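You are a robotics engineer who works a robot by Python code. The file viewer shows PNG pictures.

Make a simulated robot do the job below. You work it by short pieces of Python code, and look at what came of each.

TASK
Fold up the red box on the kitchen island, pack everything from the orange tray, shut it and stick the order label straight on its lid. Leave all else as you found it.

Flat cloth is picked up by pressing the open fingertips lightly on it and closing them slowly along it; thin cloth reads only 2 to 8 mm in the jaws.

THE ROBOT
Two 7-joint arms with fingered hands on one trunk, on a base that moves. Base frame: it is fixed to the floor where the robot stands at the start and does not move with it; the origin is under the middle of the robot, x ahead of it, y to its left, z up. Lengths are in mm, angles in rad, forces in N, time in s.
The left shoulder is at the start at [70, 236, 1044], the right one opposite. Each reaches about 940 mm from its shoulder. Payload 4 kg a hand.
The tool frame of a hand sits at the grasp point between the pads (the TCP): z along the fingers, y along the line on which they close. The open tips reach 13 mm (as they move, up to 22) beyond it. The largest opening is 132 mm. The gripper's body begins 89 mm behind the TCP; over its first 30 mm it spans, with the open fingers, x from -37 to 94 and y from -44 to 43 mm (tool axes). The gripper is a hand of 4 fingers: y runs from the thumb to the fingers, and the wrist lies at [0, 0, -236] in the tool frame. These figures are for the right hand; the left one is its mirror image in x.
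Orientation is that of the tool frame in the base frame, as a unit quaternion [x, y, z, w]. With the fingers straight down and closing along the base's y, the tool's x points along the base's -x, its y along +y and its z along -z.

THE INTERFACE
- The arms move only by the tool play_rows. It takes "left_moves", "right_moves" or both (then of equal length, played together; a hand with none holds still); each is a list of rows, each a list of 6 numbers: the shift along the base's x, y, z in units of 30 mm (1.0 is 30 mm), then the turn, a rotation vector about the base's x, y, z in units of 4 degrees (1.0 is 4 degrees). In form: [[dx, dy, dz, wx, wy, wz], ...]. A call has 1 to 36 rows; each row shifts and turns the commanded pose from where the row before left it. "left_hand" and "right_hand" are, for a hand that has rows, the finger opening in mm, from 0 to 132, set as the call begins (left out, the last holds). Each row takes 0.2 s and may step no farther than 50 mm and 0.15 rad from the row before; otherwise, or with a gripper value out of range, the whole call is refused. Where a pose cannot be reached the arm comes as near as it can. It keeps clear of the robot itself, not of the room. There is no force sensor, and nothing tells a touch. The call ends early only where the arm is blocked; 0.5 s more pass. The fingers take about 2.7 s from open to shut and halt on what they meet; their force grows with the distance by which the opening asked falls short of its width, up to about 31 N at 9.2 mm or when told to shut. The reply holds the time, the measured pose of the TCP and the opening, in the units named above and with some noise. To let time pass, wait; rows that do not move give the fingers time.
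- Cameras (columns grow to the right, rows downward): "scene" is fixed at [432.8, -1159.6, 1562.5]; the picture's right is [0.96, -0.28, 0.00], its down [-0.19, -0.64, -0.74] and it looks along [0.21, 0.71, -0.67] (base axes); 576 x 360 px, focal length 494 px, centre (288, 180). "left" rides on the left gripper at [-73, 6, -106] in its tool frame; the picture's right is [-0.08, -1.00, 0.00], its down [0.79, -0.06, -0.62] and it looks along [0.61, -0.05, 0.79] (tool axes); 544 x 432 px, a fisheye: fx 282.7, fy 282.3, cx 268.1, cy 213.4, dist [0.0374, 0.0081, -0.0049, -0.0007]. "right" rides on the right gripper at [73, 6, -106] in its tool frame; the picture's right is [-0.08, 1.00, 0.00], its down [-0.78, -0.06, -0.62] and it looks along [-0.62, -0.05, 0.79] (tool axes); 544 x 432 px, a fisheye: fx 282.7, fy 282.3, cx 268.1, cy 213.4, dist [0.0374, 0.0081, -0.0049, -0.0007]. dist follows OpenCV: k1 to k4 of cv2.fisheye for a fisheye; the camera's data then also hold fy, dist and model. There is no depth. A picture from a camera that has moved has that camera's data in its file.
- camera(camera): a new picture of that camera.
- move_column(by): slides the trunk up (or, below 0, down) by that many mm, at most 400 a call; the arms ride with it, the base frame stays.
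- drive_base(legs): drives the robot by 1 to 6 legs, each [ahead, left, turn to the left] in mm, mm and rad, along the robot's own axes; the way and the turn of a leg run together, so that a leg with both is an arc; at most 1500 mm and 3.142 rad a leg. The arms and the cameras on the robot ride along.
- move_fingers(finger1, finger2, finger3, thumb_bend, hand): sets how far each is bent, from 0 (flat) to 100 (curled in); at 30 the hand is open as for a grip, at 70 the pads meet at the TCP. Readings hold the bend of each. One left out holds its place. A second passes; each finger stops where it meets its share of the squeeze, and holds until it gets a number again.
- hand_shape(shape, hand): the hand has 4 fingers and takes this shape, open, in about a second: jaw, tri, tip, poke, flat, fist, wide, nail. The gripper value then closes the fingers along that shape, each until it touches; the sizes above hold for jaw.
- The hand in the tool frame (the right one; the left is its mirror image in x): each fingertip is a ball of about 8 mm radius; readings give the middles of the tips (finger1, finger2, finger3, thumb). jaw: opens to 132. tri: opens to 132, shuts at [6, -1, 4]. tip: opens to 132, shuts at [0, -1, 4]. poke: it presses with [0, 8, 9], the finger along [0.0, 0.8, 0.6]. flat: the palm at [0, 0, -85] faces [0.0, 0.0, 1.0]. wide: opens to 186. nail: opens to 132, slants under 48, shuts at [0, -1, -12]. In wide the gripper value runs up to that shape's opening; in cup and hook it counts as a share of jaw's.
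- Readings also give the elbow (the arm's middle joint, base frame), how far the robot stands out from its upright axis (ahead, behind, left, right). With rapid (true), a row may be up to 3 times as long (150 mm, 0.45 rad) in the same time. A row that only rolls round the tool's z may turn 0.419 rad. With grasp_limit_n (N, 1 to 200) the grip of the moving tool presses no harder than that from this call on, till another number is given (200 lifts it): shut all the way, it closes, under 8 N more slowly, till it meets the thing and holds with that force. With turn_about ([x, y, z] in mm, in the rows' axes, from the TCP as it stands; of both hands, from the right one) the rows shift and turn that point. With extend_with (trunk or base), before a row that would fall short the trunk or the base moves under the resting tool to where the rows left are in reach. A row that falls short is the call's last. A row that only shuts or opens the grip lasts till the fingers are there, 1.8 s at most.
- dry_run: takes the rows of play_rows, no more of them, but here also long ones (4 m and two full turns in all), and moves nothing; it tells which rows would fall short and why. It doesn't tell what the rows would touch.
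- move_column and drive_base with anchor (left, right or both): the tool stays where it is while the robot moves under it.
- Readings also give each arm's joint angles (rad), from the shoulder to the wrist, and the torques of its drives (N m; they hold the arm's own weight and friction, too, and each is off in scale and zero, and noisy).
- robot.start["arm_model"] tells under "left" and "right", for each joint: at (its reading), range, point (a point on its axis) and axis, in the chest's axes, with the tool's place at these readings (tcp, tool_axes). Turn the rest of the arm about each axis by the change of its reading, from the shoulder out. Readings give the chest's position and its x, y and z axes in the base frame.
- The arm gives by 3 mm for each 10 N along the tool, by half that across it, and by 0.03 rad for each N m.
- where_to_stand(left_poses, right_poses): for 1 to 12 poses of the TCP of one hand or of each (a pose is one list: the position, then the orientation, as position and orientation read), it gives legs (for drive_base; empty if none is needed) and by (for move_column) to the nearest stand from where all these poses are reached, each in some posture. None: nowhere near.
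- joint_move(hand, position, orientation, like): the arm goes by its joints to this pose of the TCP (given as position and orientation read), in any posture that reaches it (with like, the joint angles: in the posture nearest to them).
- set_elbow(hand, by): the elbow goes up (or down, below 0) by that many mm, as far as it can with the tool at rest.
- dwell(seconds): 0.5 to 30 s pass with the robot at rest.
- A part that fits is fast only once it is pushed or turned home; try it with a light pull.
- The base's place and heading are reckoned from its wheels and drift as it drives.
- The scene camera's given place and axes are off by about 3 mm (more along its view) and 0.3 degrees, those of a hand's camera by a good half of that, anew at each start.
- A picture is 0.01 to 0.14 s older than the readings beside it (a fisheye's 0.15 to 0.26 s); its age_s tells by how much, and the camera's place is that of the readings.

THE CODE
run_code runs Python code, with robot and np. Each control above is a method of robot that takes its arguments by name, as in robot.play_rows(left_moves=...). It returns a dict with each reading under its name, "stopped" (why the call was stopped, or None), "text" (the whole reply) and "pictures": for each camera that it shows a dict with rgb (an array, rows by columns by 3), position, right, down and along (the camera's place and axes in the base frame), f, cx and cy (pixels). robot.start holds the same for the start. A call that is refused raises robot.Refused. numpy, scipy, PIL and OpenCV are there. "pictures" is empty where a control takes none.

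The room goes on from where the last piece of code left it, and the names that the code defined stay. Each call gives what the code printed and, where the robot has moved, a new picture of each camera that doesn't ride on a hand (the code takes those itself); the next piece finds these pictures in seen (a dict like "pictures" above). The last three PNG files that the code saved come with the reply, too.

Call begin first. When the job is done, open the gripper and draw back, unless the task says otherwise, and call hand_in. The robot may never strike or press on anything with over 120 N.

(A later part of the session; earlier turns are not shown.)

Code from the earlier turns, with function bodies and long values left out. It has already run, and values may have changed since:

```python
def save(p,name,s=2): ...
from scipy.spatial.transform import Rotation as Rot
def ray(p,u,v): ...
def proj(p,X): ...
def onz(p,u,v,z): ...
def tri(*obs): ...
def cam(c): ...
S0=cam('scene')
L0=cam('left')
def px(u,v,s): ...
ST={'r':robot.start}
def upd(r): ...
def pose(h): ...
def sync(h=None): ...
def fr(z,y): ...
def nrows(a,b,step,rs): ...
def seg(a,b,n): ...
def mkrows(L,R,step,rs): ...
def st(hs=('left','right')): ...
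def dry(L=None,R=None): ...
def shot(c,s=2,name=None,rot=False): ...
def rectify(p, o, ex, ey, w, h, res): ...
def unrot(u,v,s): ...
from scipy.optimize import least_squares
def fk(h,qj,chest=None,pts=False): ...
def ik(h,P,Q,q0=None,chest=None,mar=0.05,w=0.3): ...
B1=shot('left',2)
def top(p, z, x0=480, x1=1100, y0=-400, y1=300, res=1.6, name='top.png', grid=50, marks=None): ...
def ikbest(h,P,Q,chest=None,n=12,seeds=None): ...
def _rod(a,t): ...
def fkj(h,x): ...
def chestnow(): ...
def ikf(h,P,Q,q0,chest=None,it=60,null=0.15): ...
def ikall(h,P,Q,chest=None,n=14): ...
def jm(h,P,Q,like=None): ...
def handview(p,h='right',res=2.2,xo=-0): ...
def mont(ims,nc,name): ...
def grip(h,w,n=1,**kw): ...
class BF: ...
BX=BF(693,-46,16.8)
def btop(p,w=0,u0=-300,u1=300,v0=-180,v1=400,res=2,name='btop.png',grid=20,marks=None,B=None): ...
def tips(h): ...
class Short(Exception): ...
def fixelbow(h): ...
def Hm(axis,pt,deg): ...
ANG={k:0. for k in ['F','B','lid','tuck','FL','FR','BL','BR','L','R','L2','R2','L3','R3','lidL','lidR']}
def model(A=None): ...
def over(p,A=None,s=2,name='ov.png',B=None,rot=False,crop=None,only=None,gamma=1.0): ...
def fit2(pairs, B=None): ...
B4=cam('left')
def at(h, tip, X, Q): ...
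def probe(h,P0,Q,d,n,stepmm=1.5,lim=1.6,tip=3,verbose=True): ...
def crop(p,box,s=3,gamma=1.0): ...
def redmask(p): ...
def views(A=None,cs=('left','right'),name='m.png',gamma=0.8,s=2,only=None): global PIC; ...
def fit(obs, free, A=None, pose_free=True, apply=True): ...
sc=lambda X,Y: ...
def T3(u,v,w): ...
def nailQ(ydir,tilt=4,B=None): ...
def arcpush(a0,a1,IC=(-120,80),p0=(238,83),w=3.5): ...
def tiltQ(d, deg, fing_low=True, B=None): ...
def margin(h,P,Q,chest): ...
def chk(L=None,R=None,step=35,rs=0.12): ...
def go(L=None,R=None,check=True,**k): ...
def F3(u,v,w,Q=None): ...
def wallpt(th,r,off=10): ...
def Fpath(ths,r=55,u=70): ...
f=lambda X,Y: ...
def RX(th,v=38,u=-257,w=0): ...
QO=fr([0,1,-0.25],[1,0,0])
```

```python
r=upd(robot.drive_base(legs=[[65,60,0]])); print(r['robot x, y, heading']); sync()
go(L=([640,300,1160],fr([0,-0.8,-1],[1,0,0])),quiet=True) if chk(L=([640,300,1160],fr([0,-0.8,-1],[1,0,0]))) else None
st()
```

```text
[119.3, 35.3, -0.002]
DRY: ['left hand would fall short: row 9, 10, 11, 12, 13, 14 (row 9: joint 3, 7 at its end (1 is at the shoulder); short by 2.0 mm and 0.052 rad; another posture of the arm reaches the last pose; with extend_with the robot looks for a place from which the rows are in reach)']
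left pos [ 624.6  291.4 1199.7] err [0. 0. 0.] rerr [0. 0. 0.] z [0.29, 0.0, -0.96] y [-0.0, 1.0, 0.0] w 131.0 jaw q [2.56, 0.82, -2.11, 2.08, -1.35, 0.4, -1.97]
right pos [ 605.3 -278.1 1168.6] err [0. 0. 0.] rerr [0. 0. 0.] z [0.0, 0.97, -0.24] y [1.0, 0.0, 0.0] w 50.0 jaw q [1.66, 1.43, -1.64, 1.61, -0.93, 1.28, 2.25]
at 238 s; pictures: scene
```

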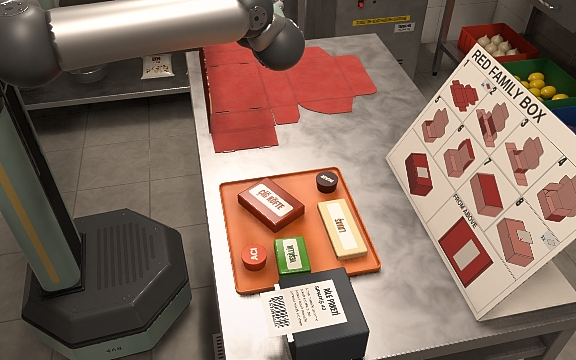

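```python
go(L=([640,330,1180],fr([0,-1.5,-1],[0,1,0])),R=([600,-340,1190],None),quiet=True)
r=upd(robot.move_column(by=-160)); sync(); print(r['chest position'])
P0,Q0=RX(0,u=-330)
go(L=[(P0+[0,0,90],Q0)],lh=70,R=([690,-350,1040],None))
B5=cam('left');_=over(B5,{'F':97})
go(L=[(P0,Q0)])
B6=cam('left');_=over(B6,{'F':97},name='b.png')
_=over(cam('right'),{'F':97},name='c.png',rot=False)
```

```text
[122.2, 37.1, 1120.1]
left pos [682.9 316.2 950.7] err [ 2.1 -0.2 -1.3] rerr [ 0.4 -0.  -0. ] z [-0.09, -1.0, -0.01] y [0.0, 0.01, -1.0] w 67.0 jaw q [1.32, 1.11, -1.6, 1.26, -0.3, 1.51, -2.14]
right pos [ 691.9 -351.3 1037.4] err [ 1.9 -1.3 -2.6] rerr [-0.   0.  -0.1] z [-0.0, 0.97, -0.24] y [1.0, -0.0, -0.0] w 50.0 jaw q [2.05, 1.02, -2.34, 0.99, -0.91, 1.74, 2.04]
left pos [684.  317.1 862.6] err [3.2 0.7 0.6] rerr [ 0.6 -0.  -0. ] z [-0.09, -1.0, -0.01] y [0.0, 0.01, -1.0] w 69.5 jaw q [1.19, 1.0, -1.66, 1.09, -0.18, 1.56, -2.21]
at 247 s; pictures: scene, ov.png, b.png, c.png
```

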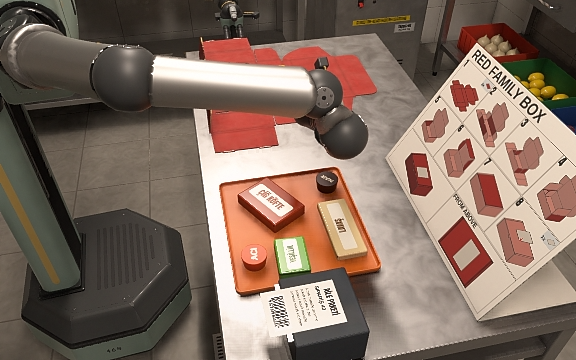

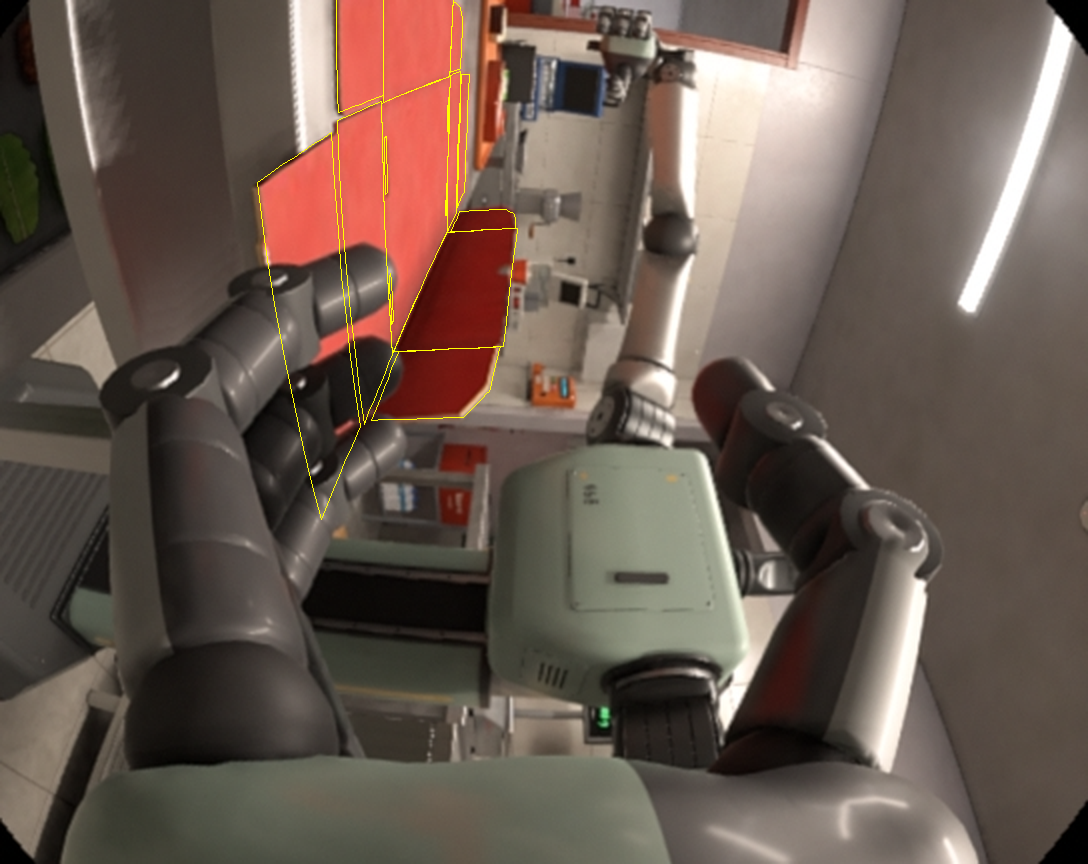

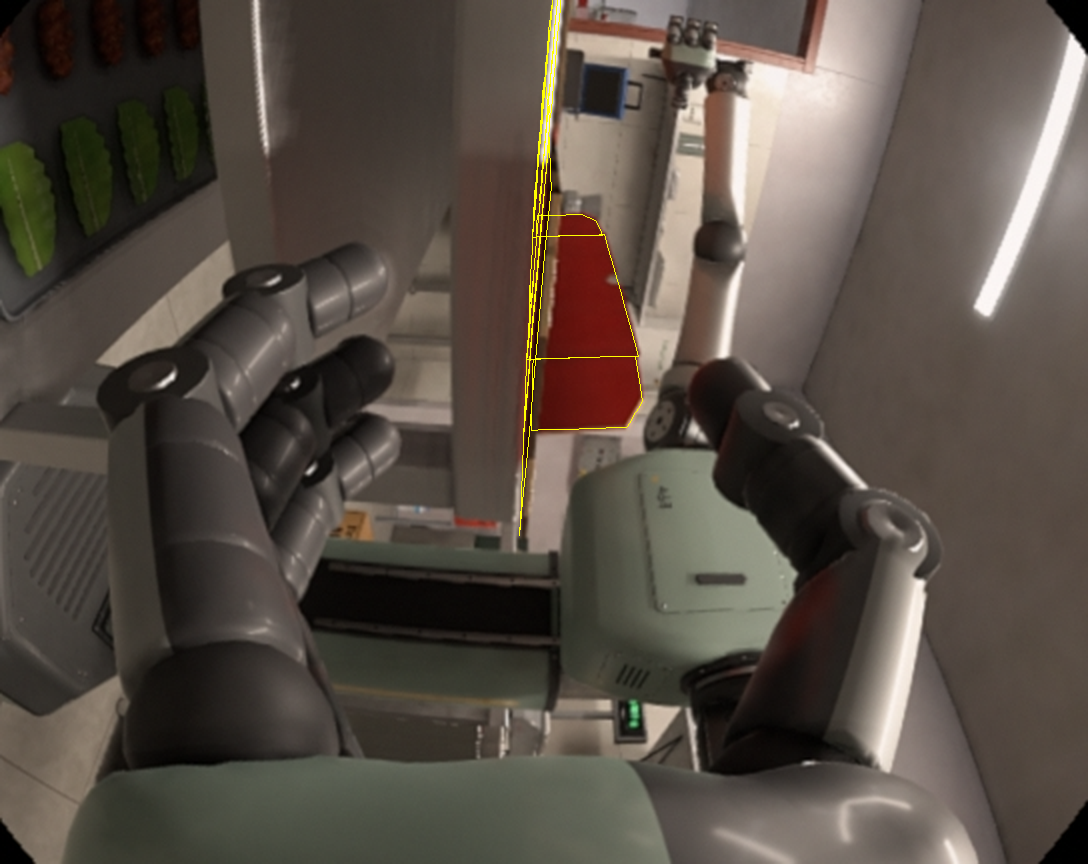

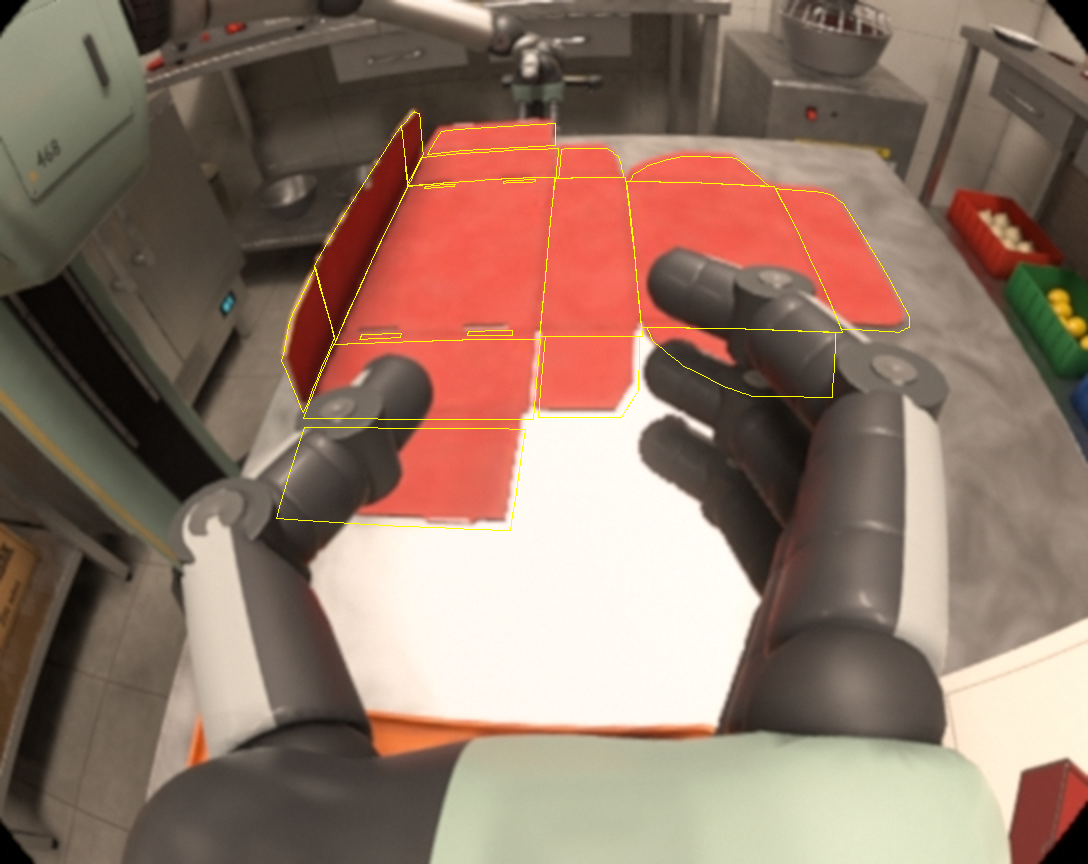

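```python
go(L=RX(0,u=-258,w=-1),lh=50,step=15)
grip('left',0,10); print(ST['r']['left_grip_width'],ST['r']['left_fingertips'],BX.inv(tips('left')))
upd(robot.hand_shape(shape='wide',hand='right'))
go(L=[RX(a,u=-258,w=-1) for a in (10,20,30)],rs=0.06)
print(ST['r']['left_grip_width'],ST['r']['left_fingertips'],ST['r']['left_joint torques'])
_=shot('right');_=shot('left')
```

```text
left pos [677.3 244.6 861.4] err [ 2.8 -0.1  0.4] rerr [ 0.4 -0.  -0. ] z [-0.09, -1.0, -0.01] y [0.0, 0.01, -1.0] w 50.0 jaw q [1.14, 1.0, -1.59, 1.28, -0.17, 1.36, -2.18]
0.3 [[-22.4, 2.6, 4.3], [0.6, 4.3, 4.4], [22.3, 4.2, 5.1], [0.3, -10.1, 3.6]] [[-254.3   63.1   -3.4]
 [-254.2   40.1   -5.1]
 [-253.5   18.4   -5.1]
 [-254.9   40.4    9.3]]
left pos [680.6 243.8 882.2] err [ 1.1 -0.4  0.6] rerr [ 0.4 -0.1 -0.2] z [-0.09, -1.0, -0.01] y [-0.5, 0.05, -0.87] w 0.1 jaw q [1.14, 1.0, -1.48, 1.29, -0.39, 1.35, -1.79]
0.1 [[-22.5, 1.5, 3.6], [0.3, 4.3, 5.1], [22.6, 6.1, 6.2], [0.3, -10.1, 3.6]] [16.96, 5.79, 7.35, 0.28, 0.64, 0.25, 0.38]
at 256 s; pictures: scene, right.png, left.png
```

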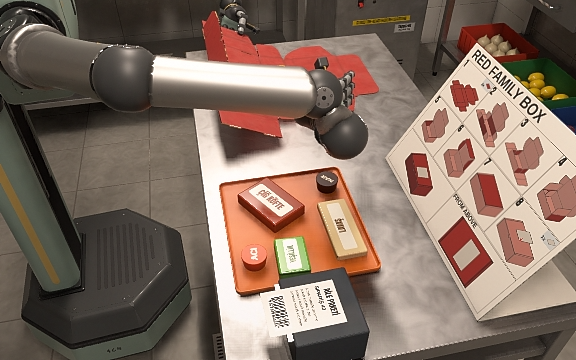

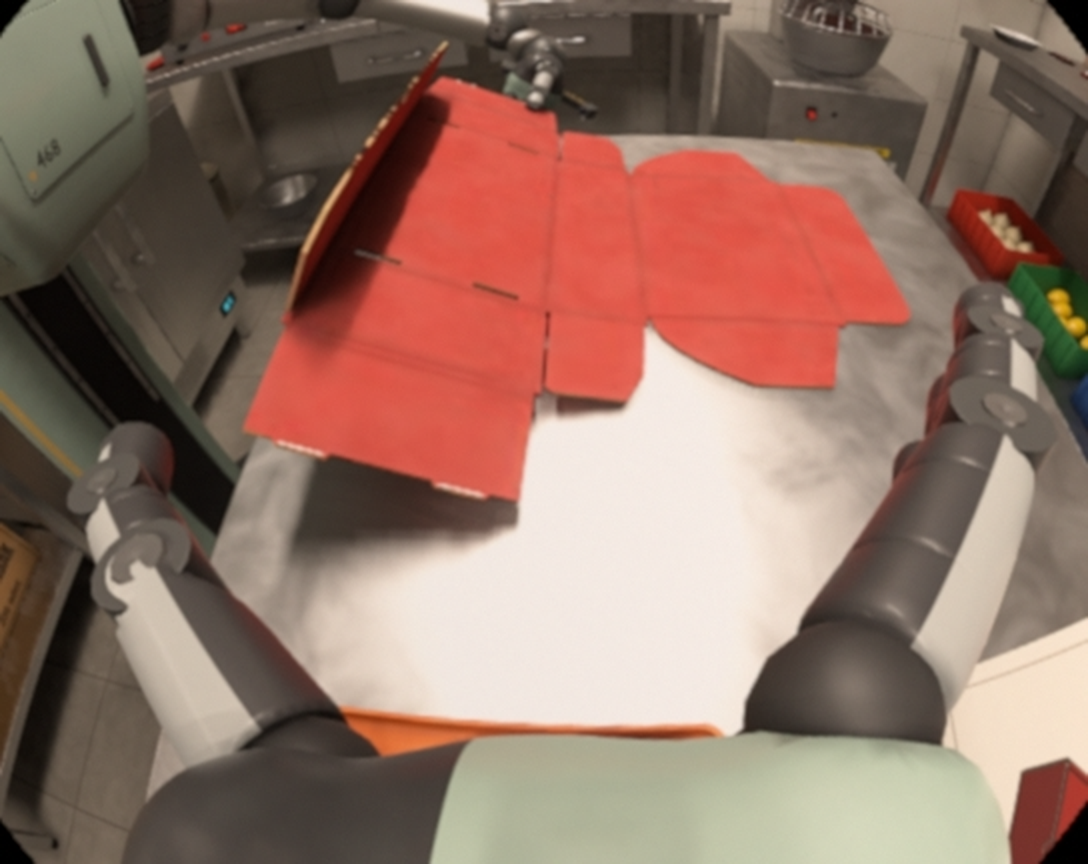

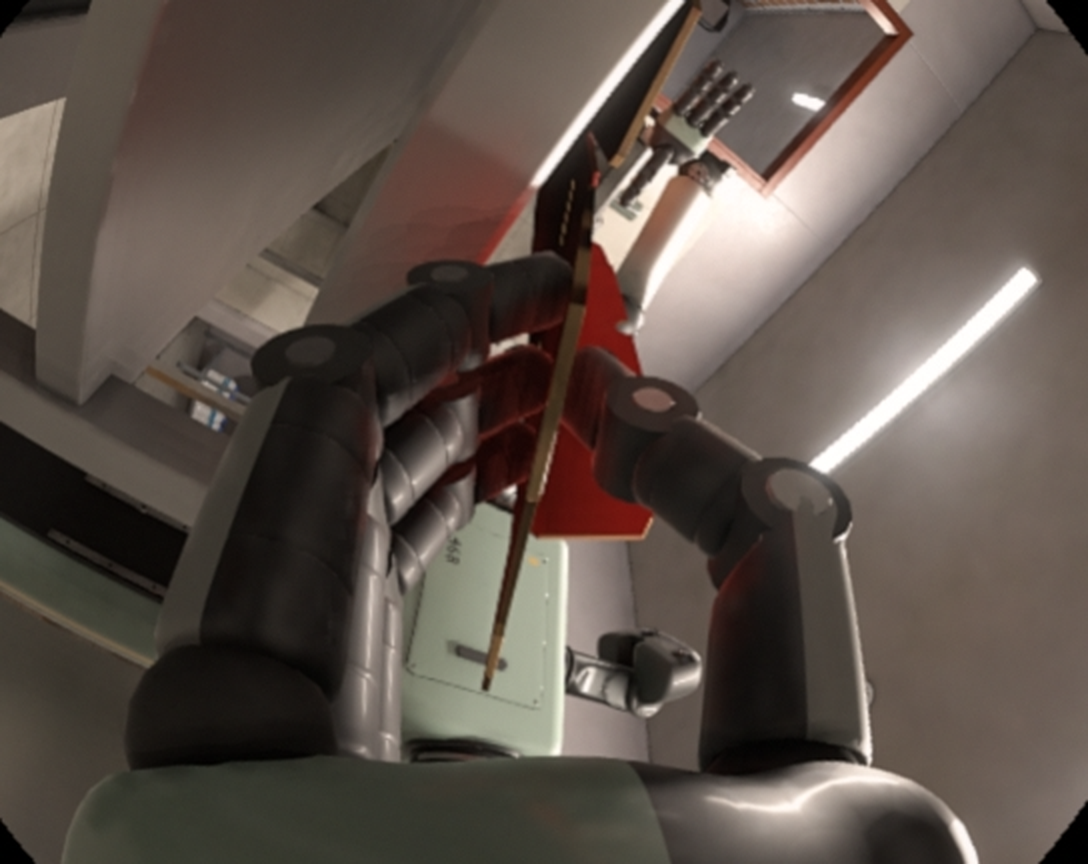

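```python
import copy
def rolled(th,dv=0,dw=0):
    B=copy.deepcopy(BX);Rm=Rot.from_rotvec(-BX.u*np.radians(th));c=BX.P(0,79,0)
    B.o=c+Rm.apply(BX.o-c)+BX.D(0,dv,dw);B.M=Rm.as_matrix()@BX.M;return B
def RX2(th,dw=-5):
    P,Q=RX(th,u=-258,w=-1);return (P+[0,0,dw],Q)
go(L=[RX2(a) for a in (40,55,70,85,95)],rs=0.07)
print(ST['r']['left_grip_width'],ST['r']['left_fingertips'],ST['r']['left_joint torques'])
_=over(cam('right'),{'F':97,'B':88},B=rolled(88));_=shot('left')
```

```text
left pos [720.5 241.2 899.2] err [2.6 0.3 1.3] rerr [-0.1 -0.1 -0.3] z [-0.09, -1.0, 0.0] y [-0.99, 0.09, 0.09] w 0.1 jaw q [1.24, 0.82, -1.45, 0.99, -0.94, 1.44, -1.09]
0.1 [[-22.9, 2.4, 5.0], [0.3, 4.3, 5.1], [22.9, 5.5, 4.7], [0.3, -10.1, 3.6]] [18.66, 4.64, 6.36, 0.59, -0.1, 0.03, 0.39]
at 260 s; pictures: scene, ov.png, left.png
```

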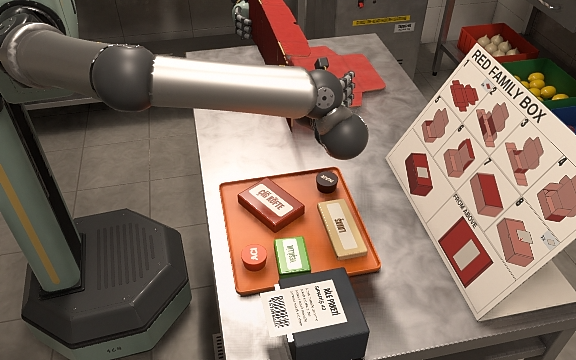

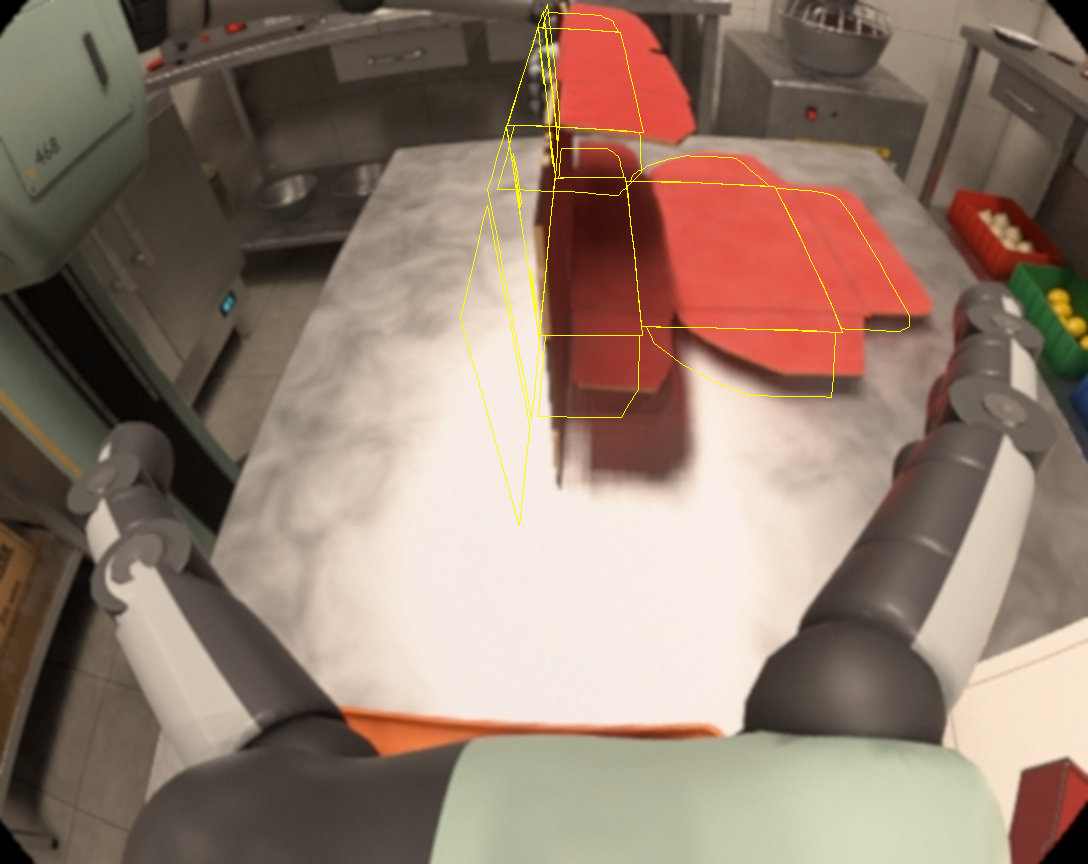

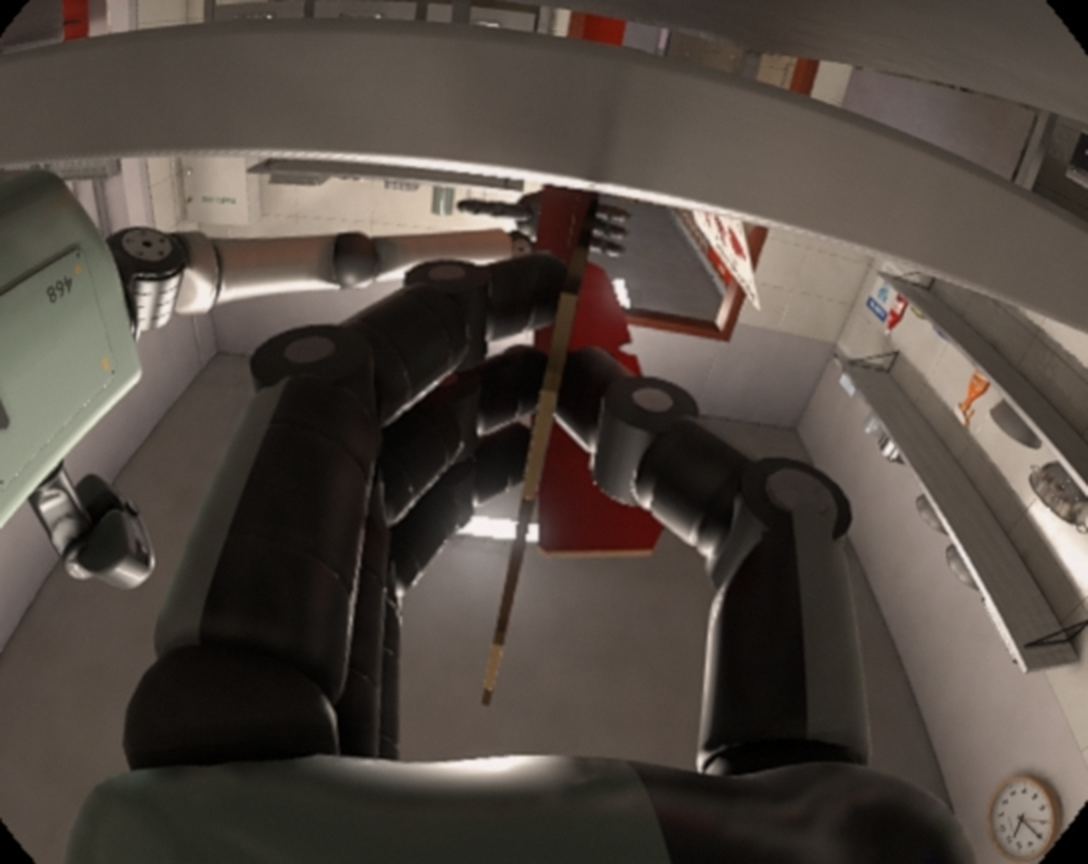

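```python
go(L=RX2(95,dw=1),step=3)
pr=cam('right');_=over(pr,{'F':97,'B':88},B=rolled(88),only=['lid'])
ps=shot('scene',2)
```

```text
left pos [720.  241.6 904.3] err [2.1 0.7 0.4] rerr [ 0.2 -0.  -0.2] z [-0.09, -1.0, -0.0] y [-0.99, 0.09, 0.09] w 0.1 jaw q [1.24, 0.82, -1.43, 1.01, -0.95, 1.42, -1.08]
at 261 s; pictures: scene, ov.png, scene.png
```

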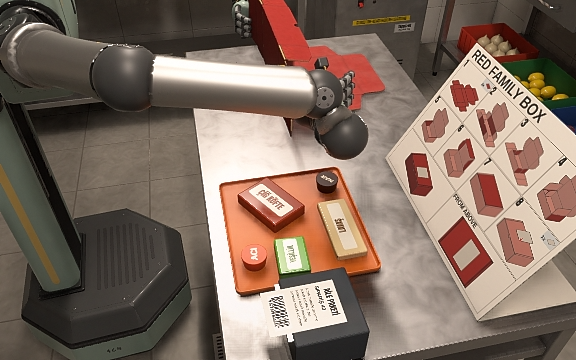

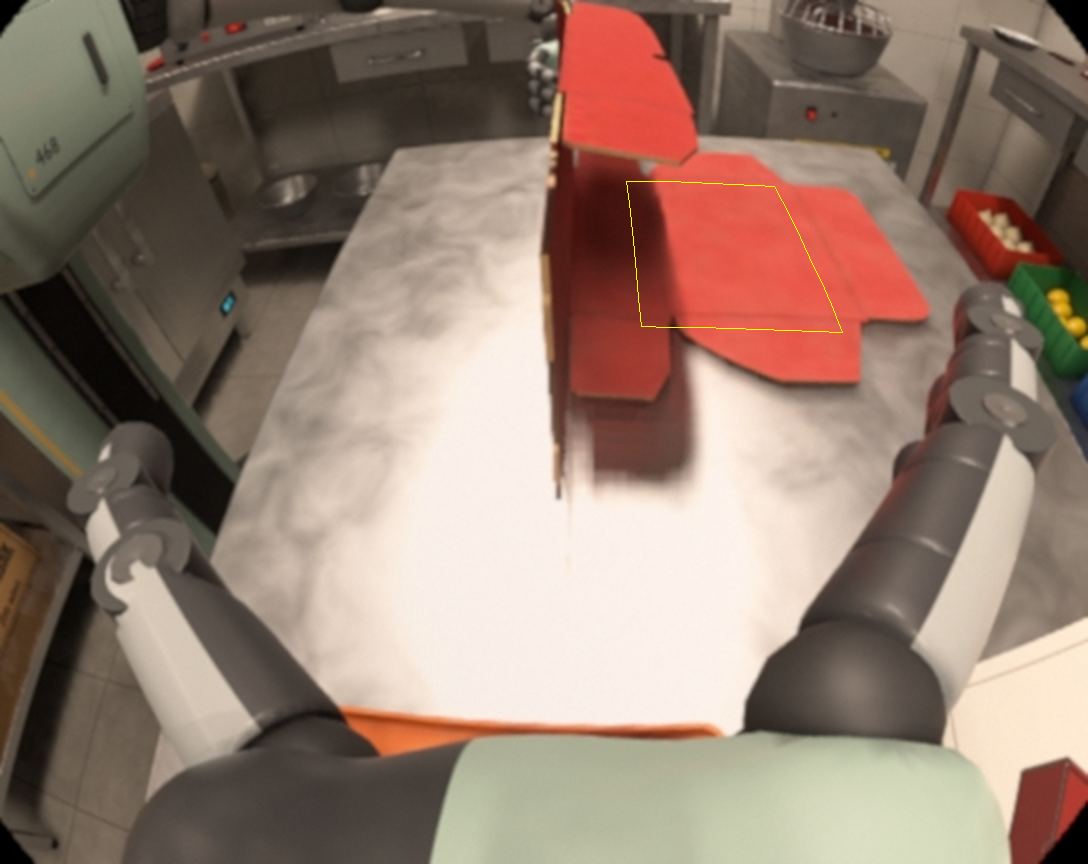

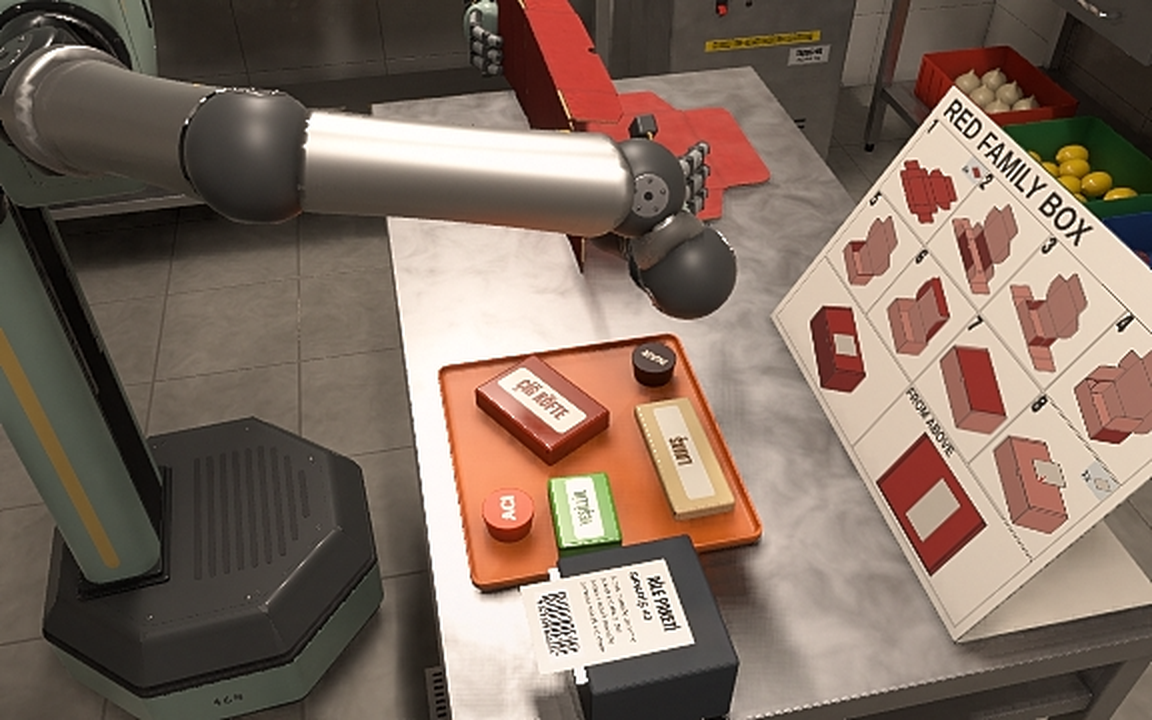

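```python
go(L=[RX2(a,dw=0) for a in (105,117,128)],rs=0.06)
print(ST['r']['left_grip_width'],ST['r']['left_fingertips'],ST['r']['left_joint torques'])
pr=shot('right',3)
```

```text
left pos [743.  237.5 896.4] err [ 3.3 -1.5  1.5] rerr [-0.3 -0.  -0.2] z [-0.09, -1.0, 0.01] y [-0.79, 0.08, 0.61] w 0.1 jaw q [1.32, 0.67, -1.61, 0.76, -1.05, 1.59, -0.66]
0.1 [[-22.8, 4.2, 5.1], [0.3, 4.3, 5.1], [22.9, 5.5, 4.7], [-0.2, -10.3, 2.6]] [19.92, 3.95, 4.49, -0.31, -0.12, 0.18, 0.36]
at 263 s; pictures: scene, right.png
```

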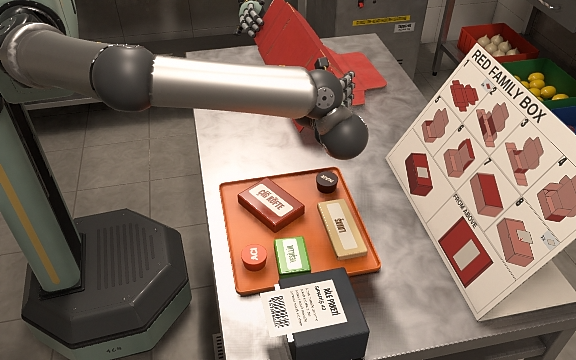

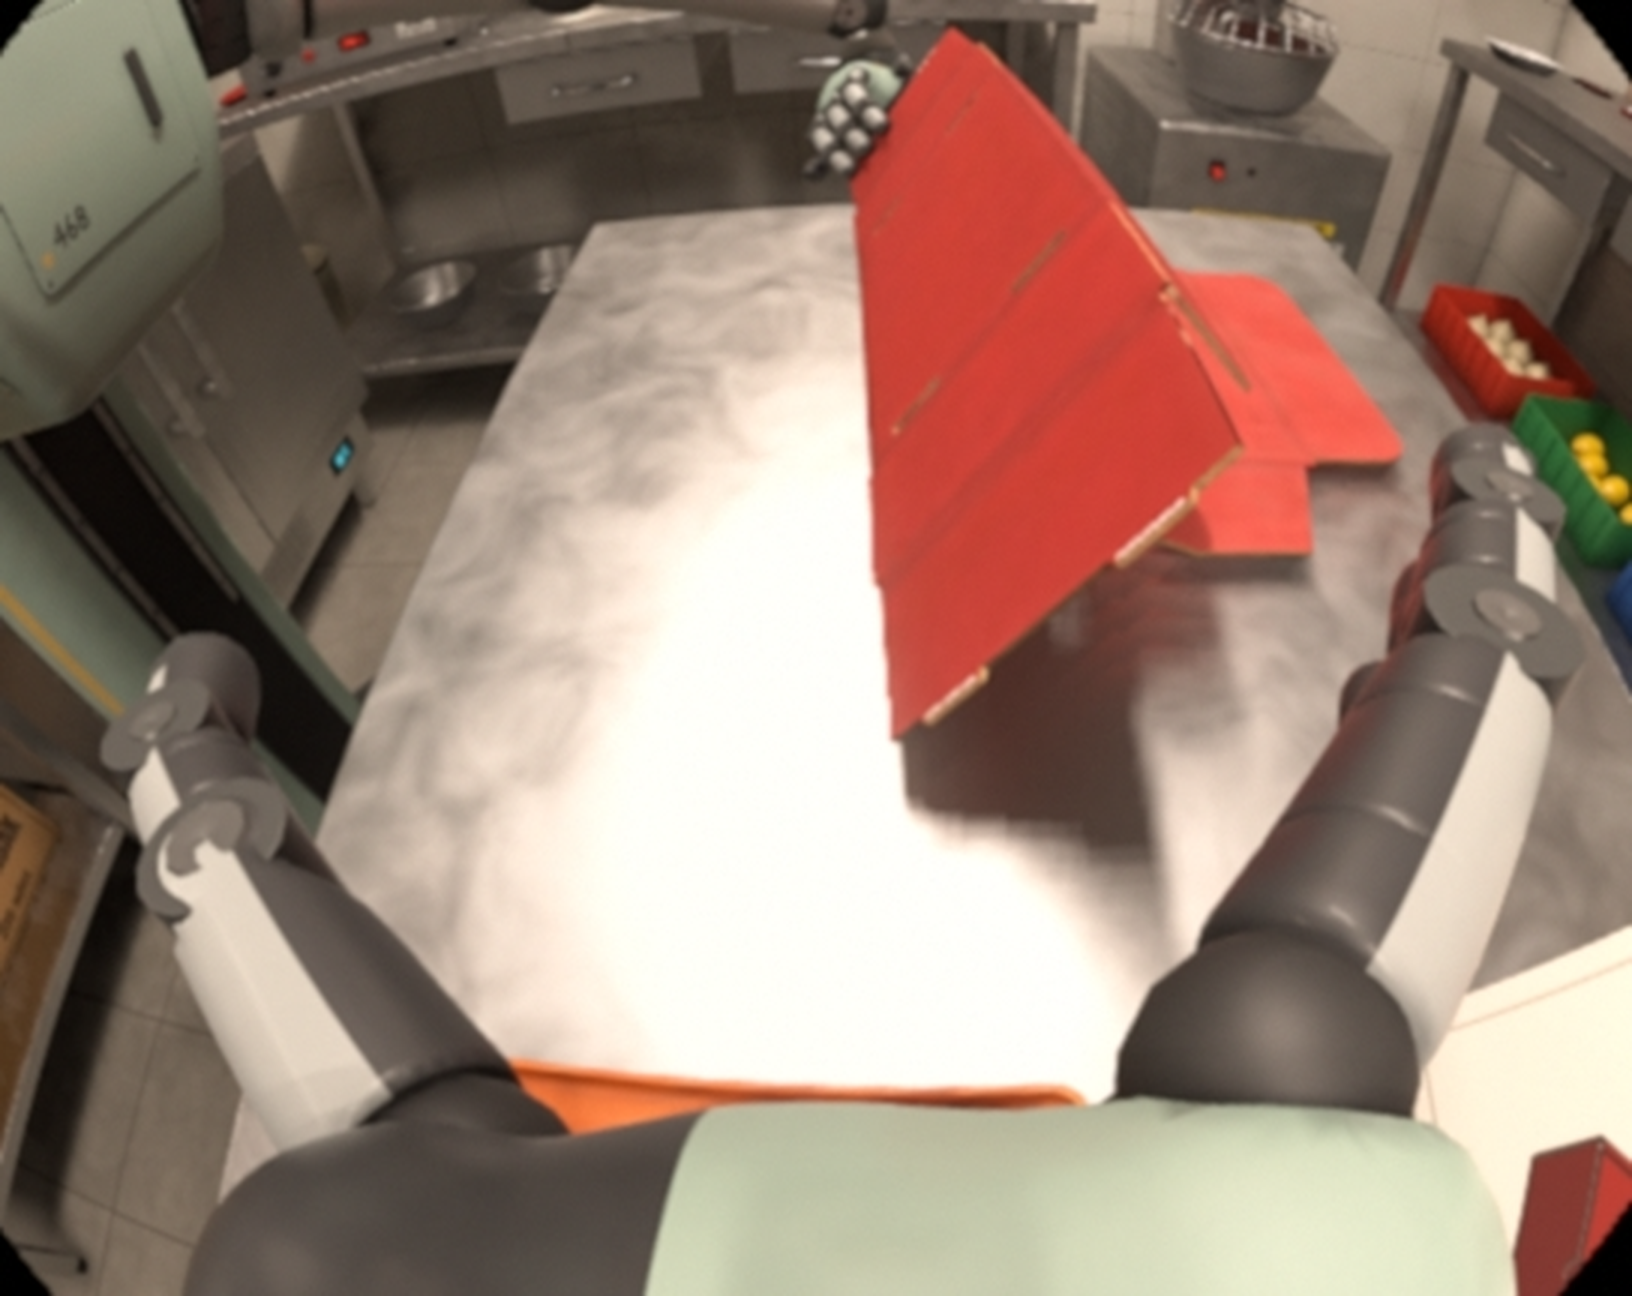

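```python
go(L=[RX2(a,dw=1) for a in (110,90,70,50,30,15,5)]+[RX2(0,dw=-1)],rs=0.08)
pr=cam('right');_=over(pr,{'F':97,'B':88})
pl=cam('left');_=over(pl,{'F':97,'B':88},name='b.png')
```

```text
left pos [675.3 244.1 859.7] err [ 0.8 -0.6 -0.3] rerr [0.1 0.1 0.1] z [-0.09, -1.0, -0.0] y [-0.0, 0.0, -1.0] w 0.1 jaw q [1.13, 0.99, -1.59, 1.28, -0.16, 1.37, -2.18]
at 270 s; pictures: scene, ov.png, b.png
```

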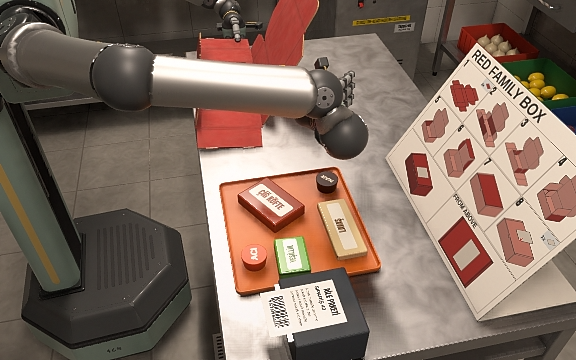

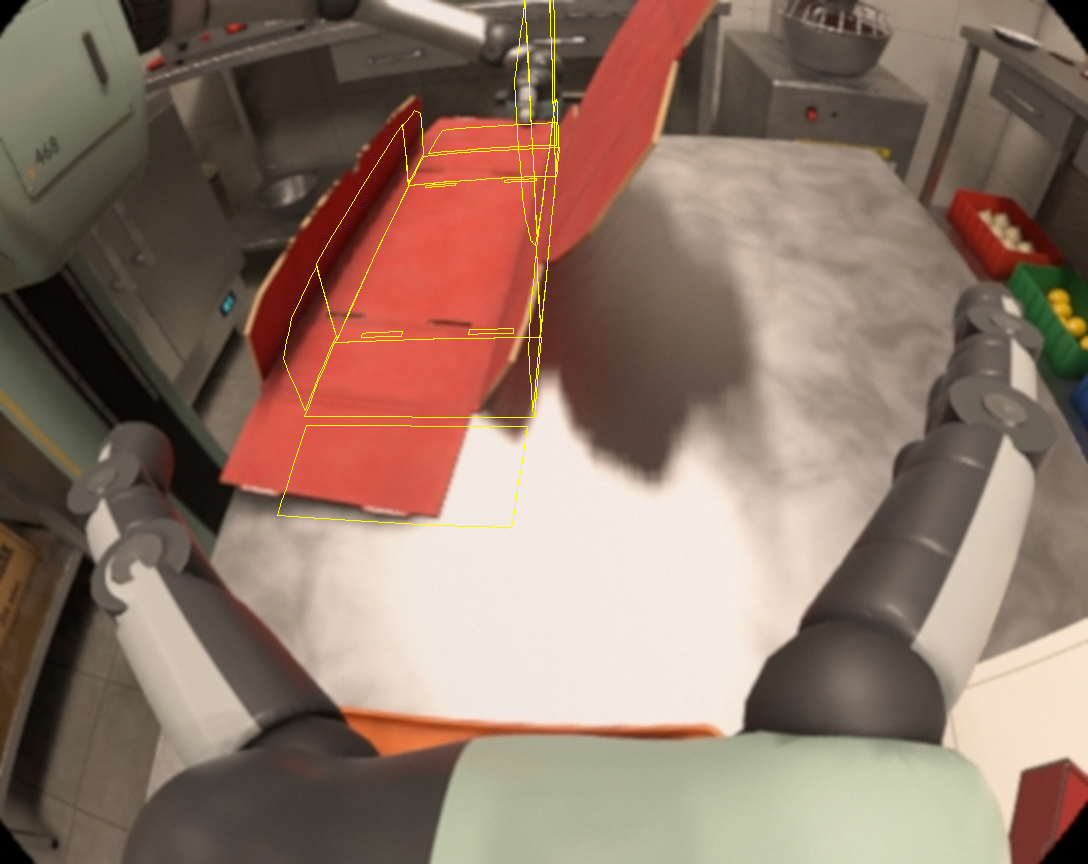

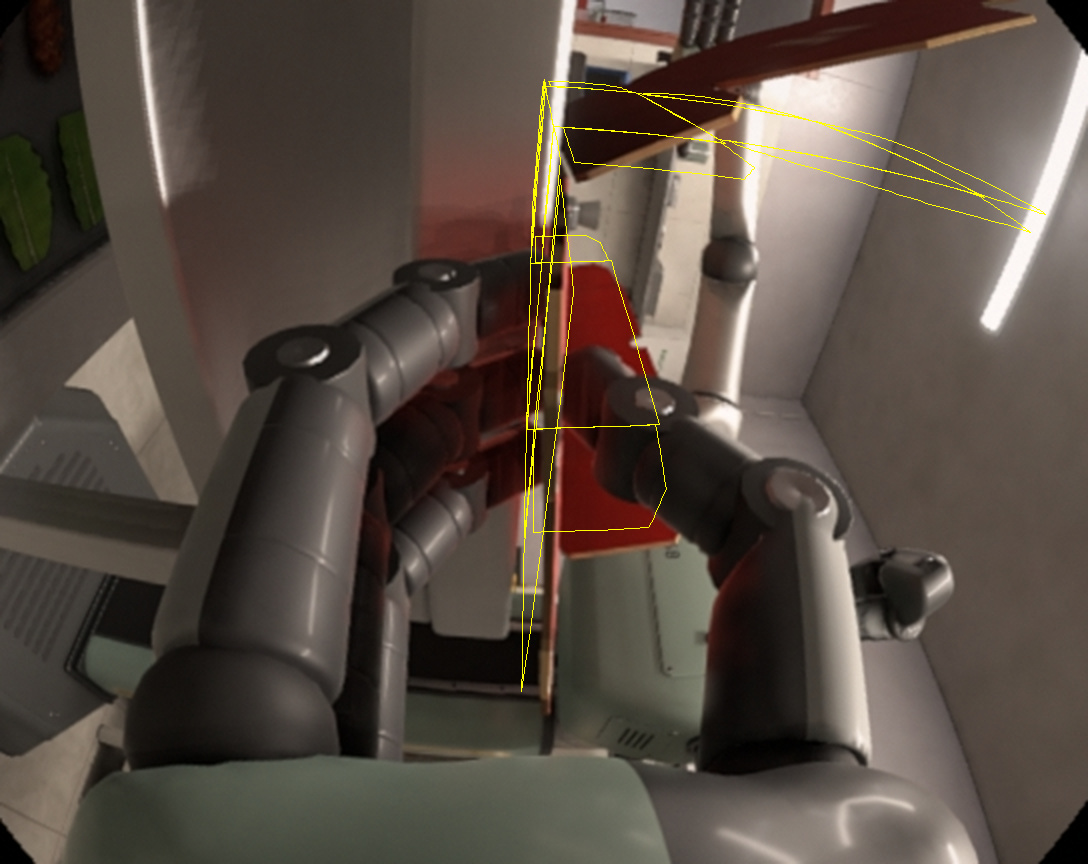

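```python
def fit6(obs,free,A=None,verbose=True):
    A=dict(ANG,**(A or {}))
    x0=np.array([0,0,0,0,0,0]+[A[k] for k in free],float)
    def mk(x):
        B=copy.deepcopy(BX);B.o=BX.P(*x[:3]);B.M=BX.M@Rot.from_rotvec(np.radians(x[3:6])).as_matrix();return B
    def res(x):
        B=mk(x);m=model(dict(A,**dict(zip(free,x[6:]))));r=[]
        for p,uv,n,i in obs:
            X=m[n][i] if np.isscalar(i) else m[n][list(i)].mean(0)
            r+=list(proj(p,B.P(*X))[0]-uv)
        return np.r_[r,0.02*(x-x0)]
    s=least_squares(res,x0);print('res',np.round(s.fun[:2*len(obs)],1).tolist())
    out=dict(zip(free,np.round(s.x[6:],1).tolist()));print('shift',s.x[:3],'rot',s.x[3:6],out)
    return mk(s.x),dict(A,**out)
im=crop(pr,(100,0,380,280),5);im.save('c.png')
```

```text
at 270 s; pictures: c.png
```

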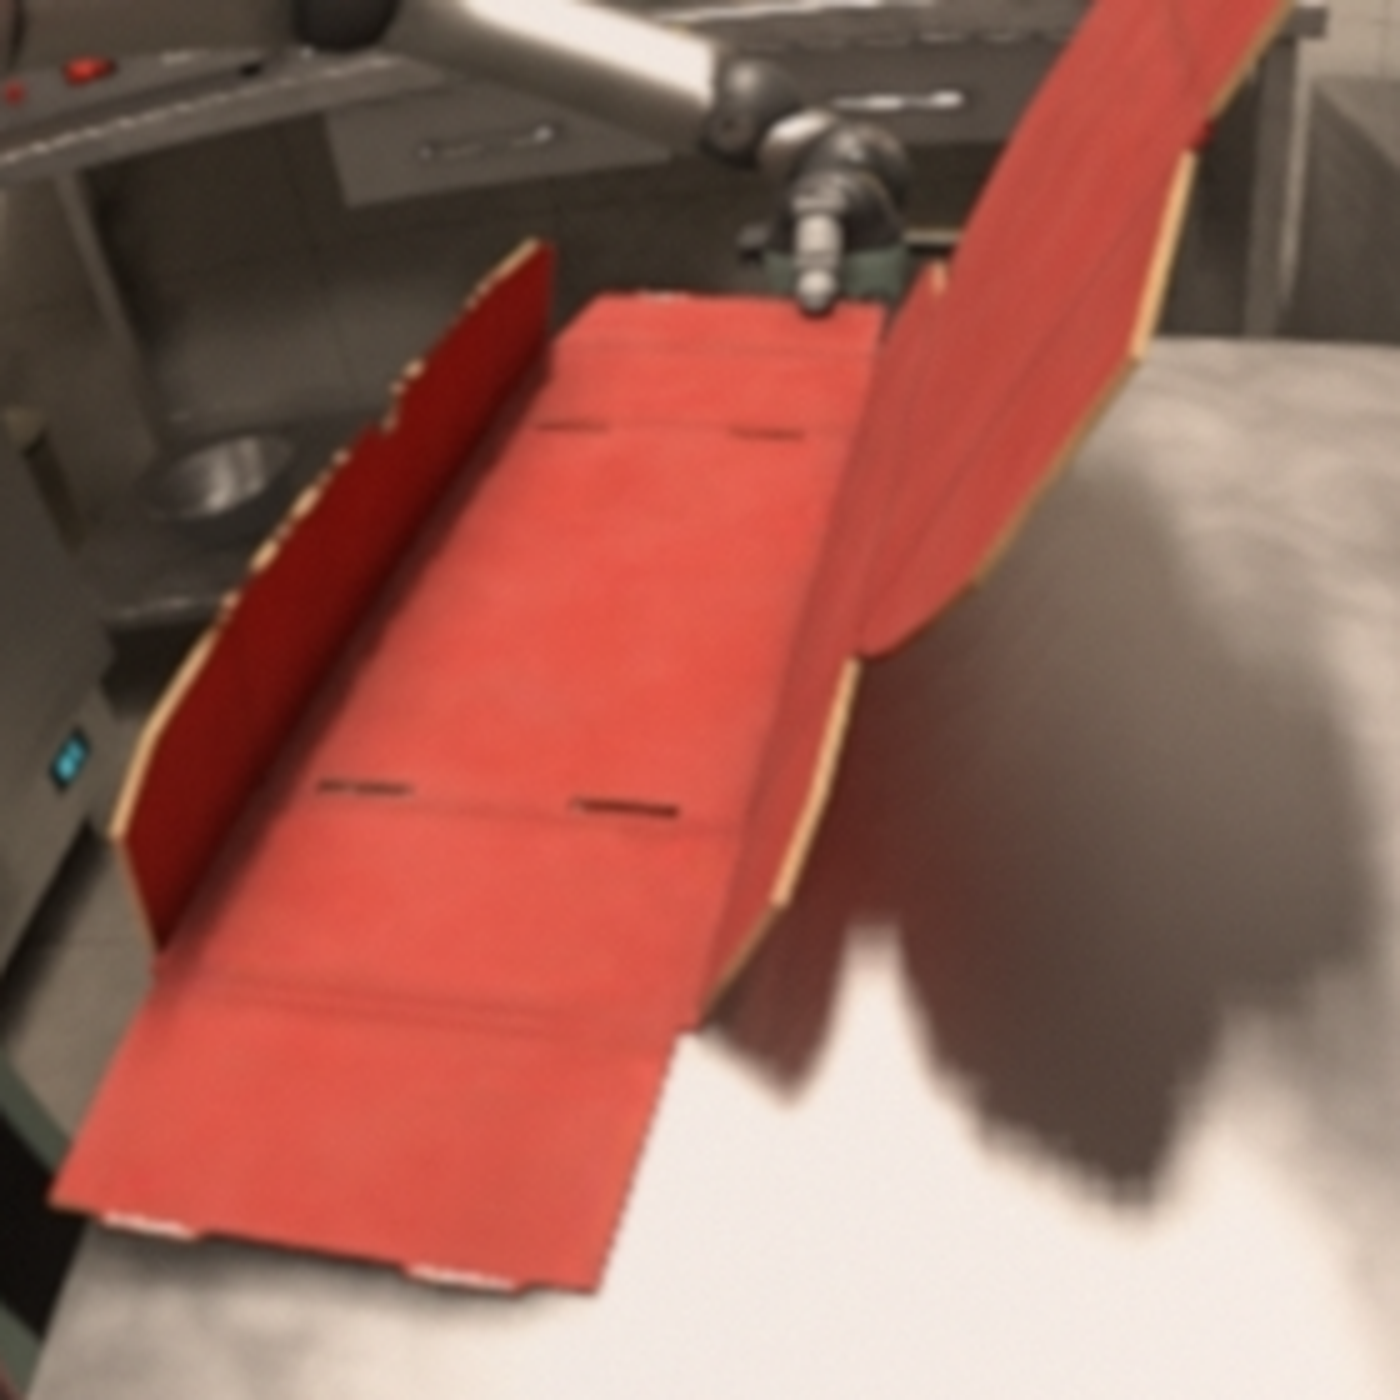

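```python
c=lambda X,Y:(px(X,Y,5)[0]+100,px(X,Y,5)[1])
obs=[(pr,c(50,1200),'R3',1),(pr,c(597,1294),'R3',2),(pr,c(320,786),'slotR1',(0,1)),(pr,c(412,790),'slotR1',(2,3)),(pr,c(575,803),'slotR0',(0,1)),(pr,c(679,811),'slotR0',(2,3)),
(pr,c(570,427),'slotL1',(0,1,2,3)),(pr,c(768,433),'slotL0',(0,1,2,3)),(pr,c(597,296),'L3',1),(pr,c(884,305),'L3',2),
(pr,c(117,835),'FR',2),(pr,c(148,738),'FR',3),(pr,c(550,243),'FL',2),(pr,c(781,903),'BR',2),(pr,c(852,660),'B',2),(pr,c(1138,355),'lidR',4),(pr,c(1188,152),'lidR',5)]
Bf,Af=fit6(obs,['F','B','lid'],{'F':97,'B':70})
_=over(pr,Af,B=Bf)
```

```text
res [-7.9, 7.8, 3.2, 2.4, -3.3, 0.9, -1.4, -0.3, 0.7, -3.1, 3.5, -4.6, -0.1, 2.1, 1.2, -0.9, 0.2, 3.4, 0.9, -1.0, -1.7, -1.3, 0.6, -2.4, 2.6, 3.7, 8.5, -12.0, 9.2, -14.1, -19.7, 17.7, 4.6, 1.8]
shift [ 16.3 -12.8  26.8] rot [-0.3 -2.9 -2.7] {'F': 110.9, 'B': 59.7, 'lid': 3.0}
at 270 s; pictures: ov.png
```

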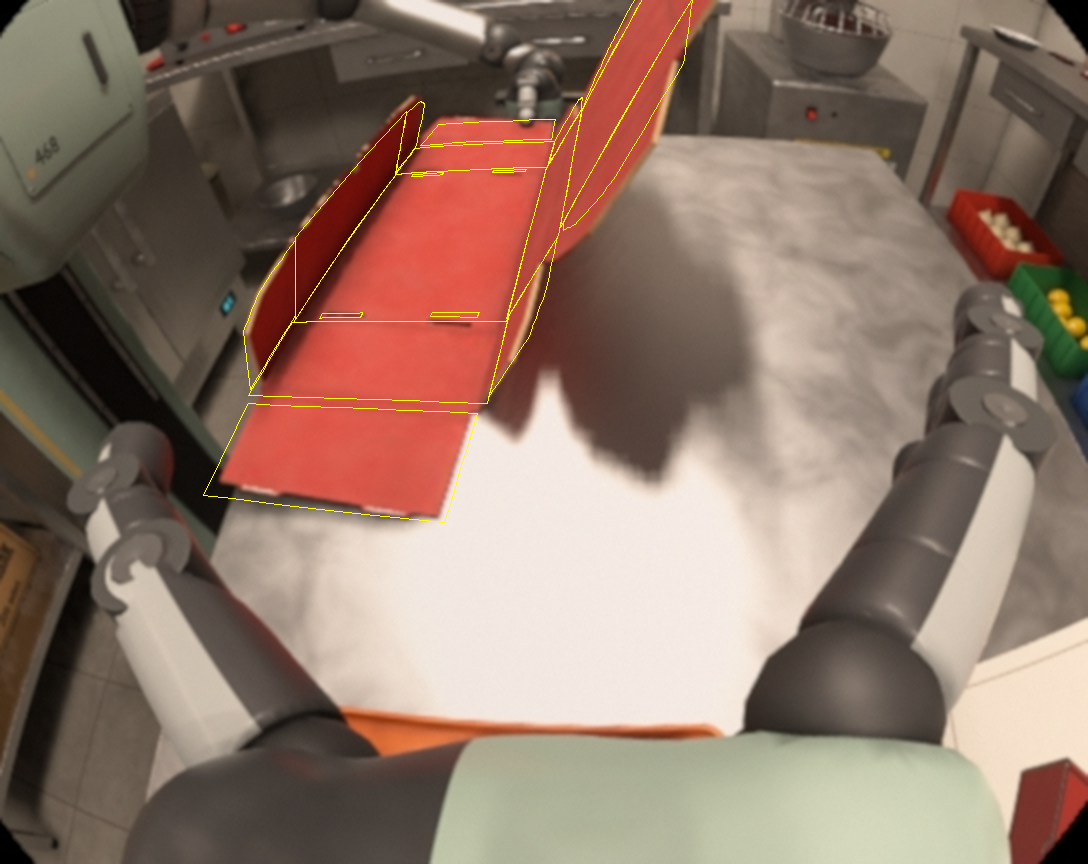

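```python
obs[-2]=(pr,c(1138,355),'lidR',5);obs[-1]=(pr,c(1188,152),'lidR',6);obs.append((pr,c(975,583),'lidR',4))
Bf,Af=fit6(obs,['F','B','lid'],{'F':97,'B':70})
```

```text
res [1.2, 1.0, -0.5, 0.4, -0.7, -0.0, -0.0, 0.5, -0.6, 0.4, 0.0, 0.6, -0.0, 0.5, -0.5, 0.9, 0.8, -1.2, -0.2, -0.8, -0.1, -1.0, 0.2, -0.7, 0.2, 0.5, -0.4, -0.3, 0.7, -0.6, -0.1, 0.2, -0.3, 0.3, 0.3, -0.6]
shift [ -9.1 -23.2   7.6] rot [-5.   0.5 -4. ] {'F': 100.0, 'B': 64.0, 'lid': 0.3}
at 270 s; pictures: none, as the robot has not moved
```

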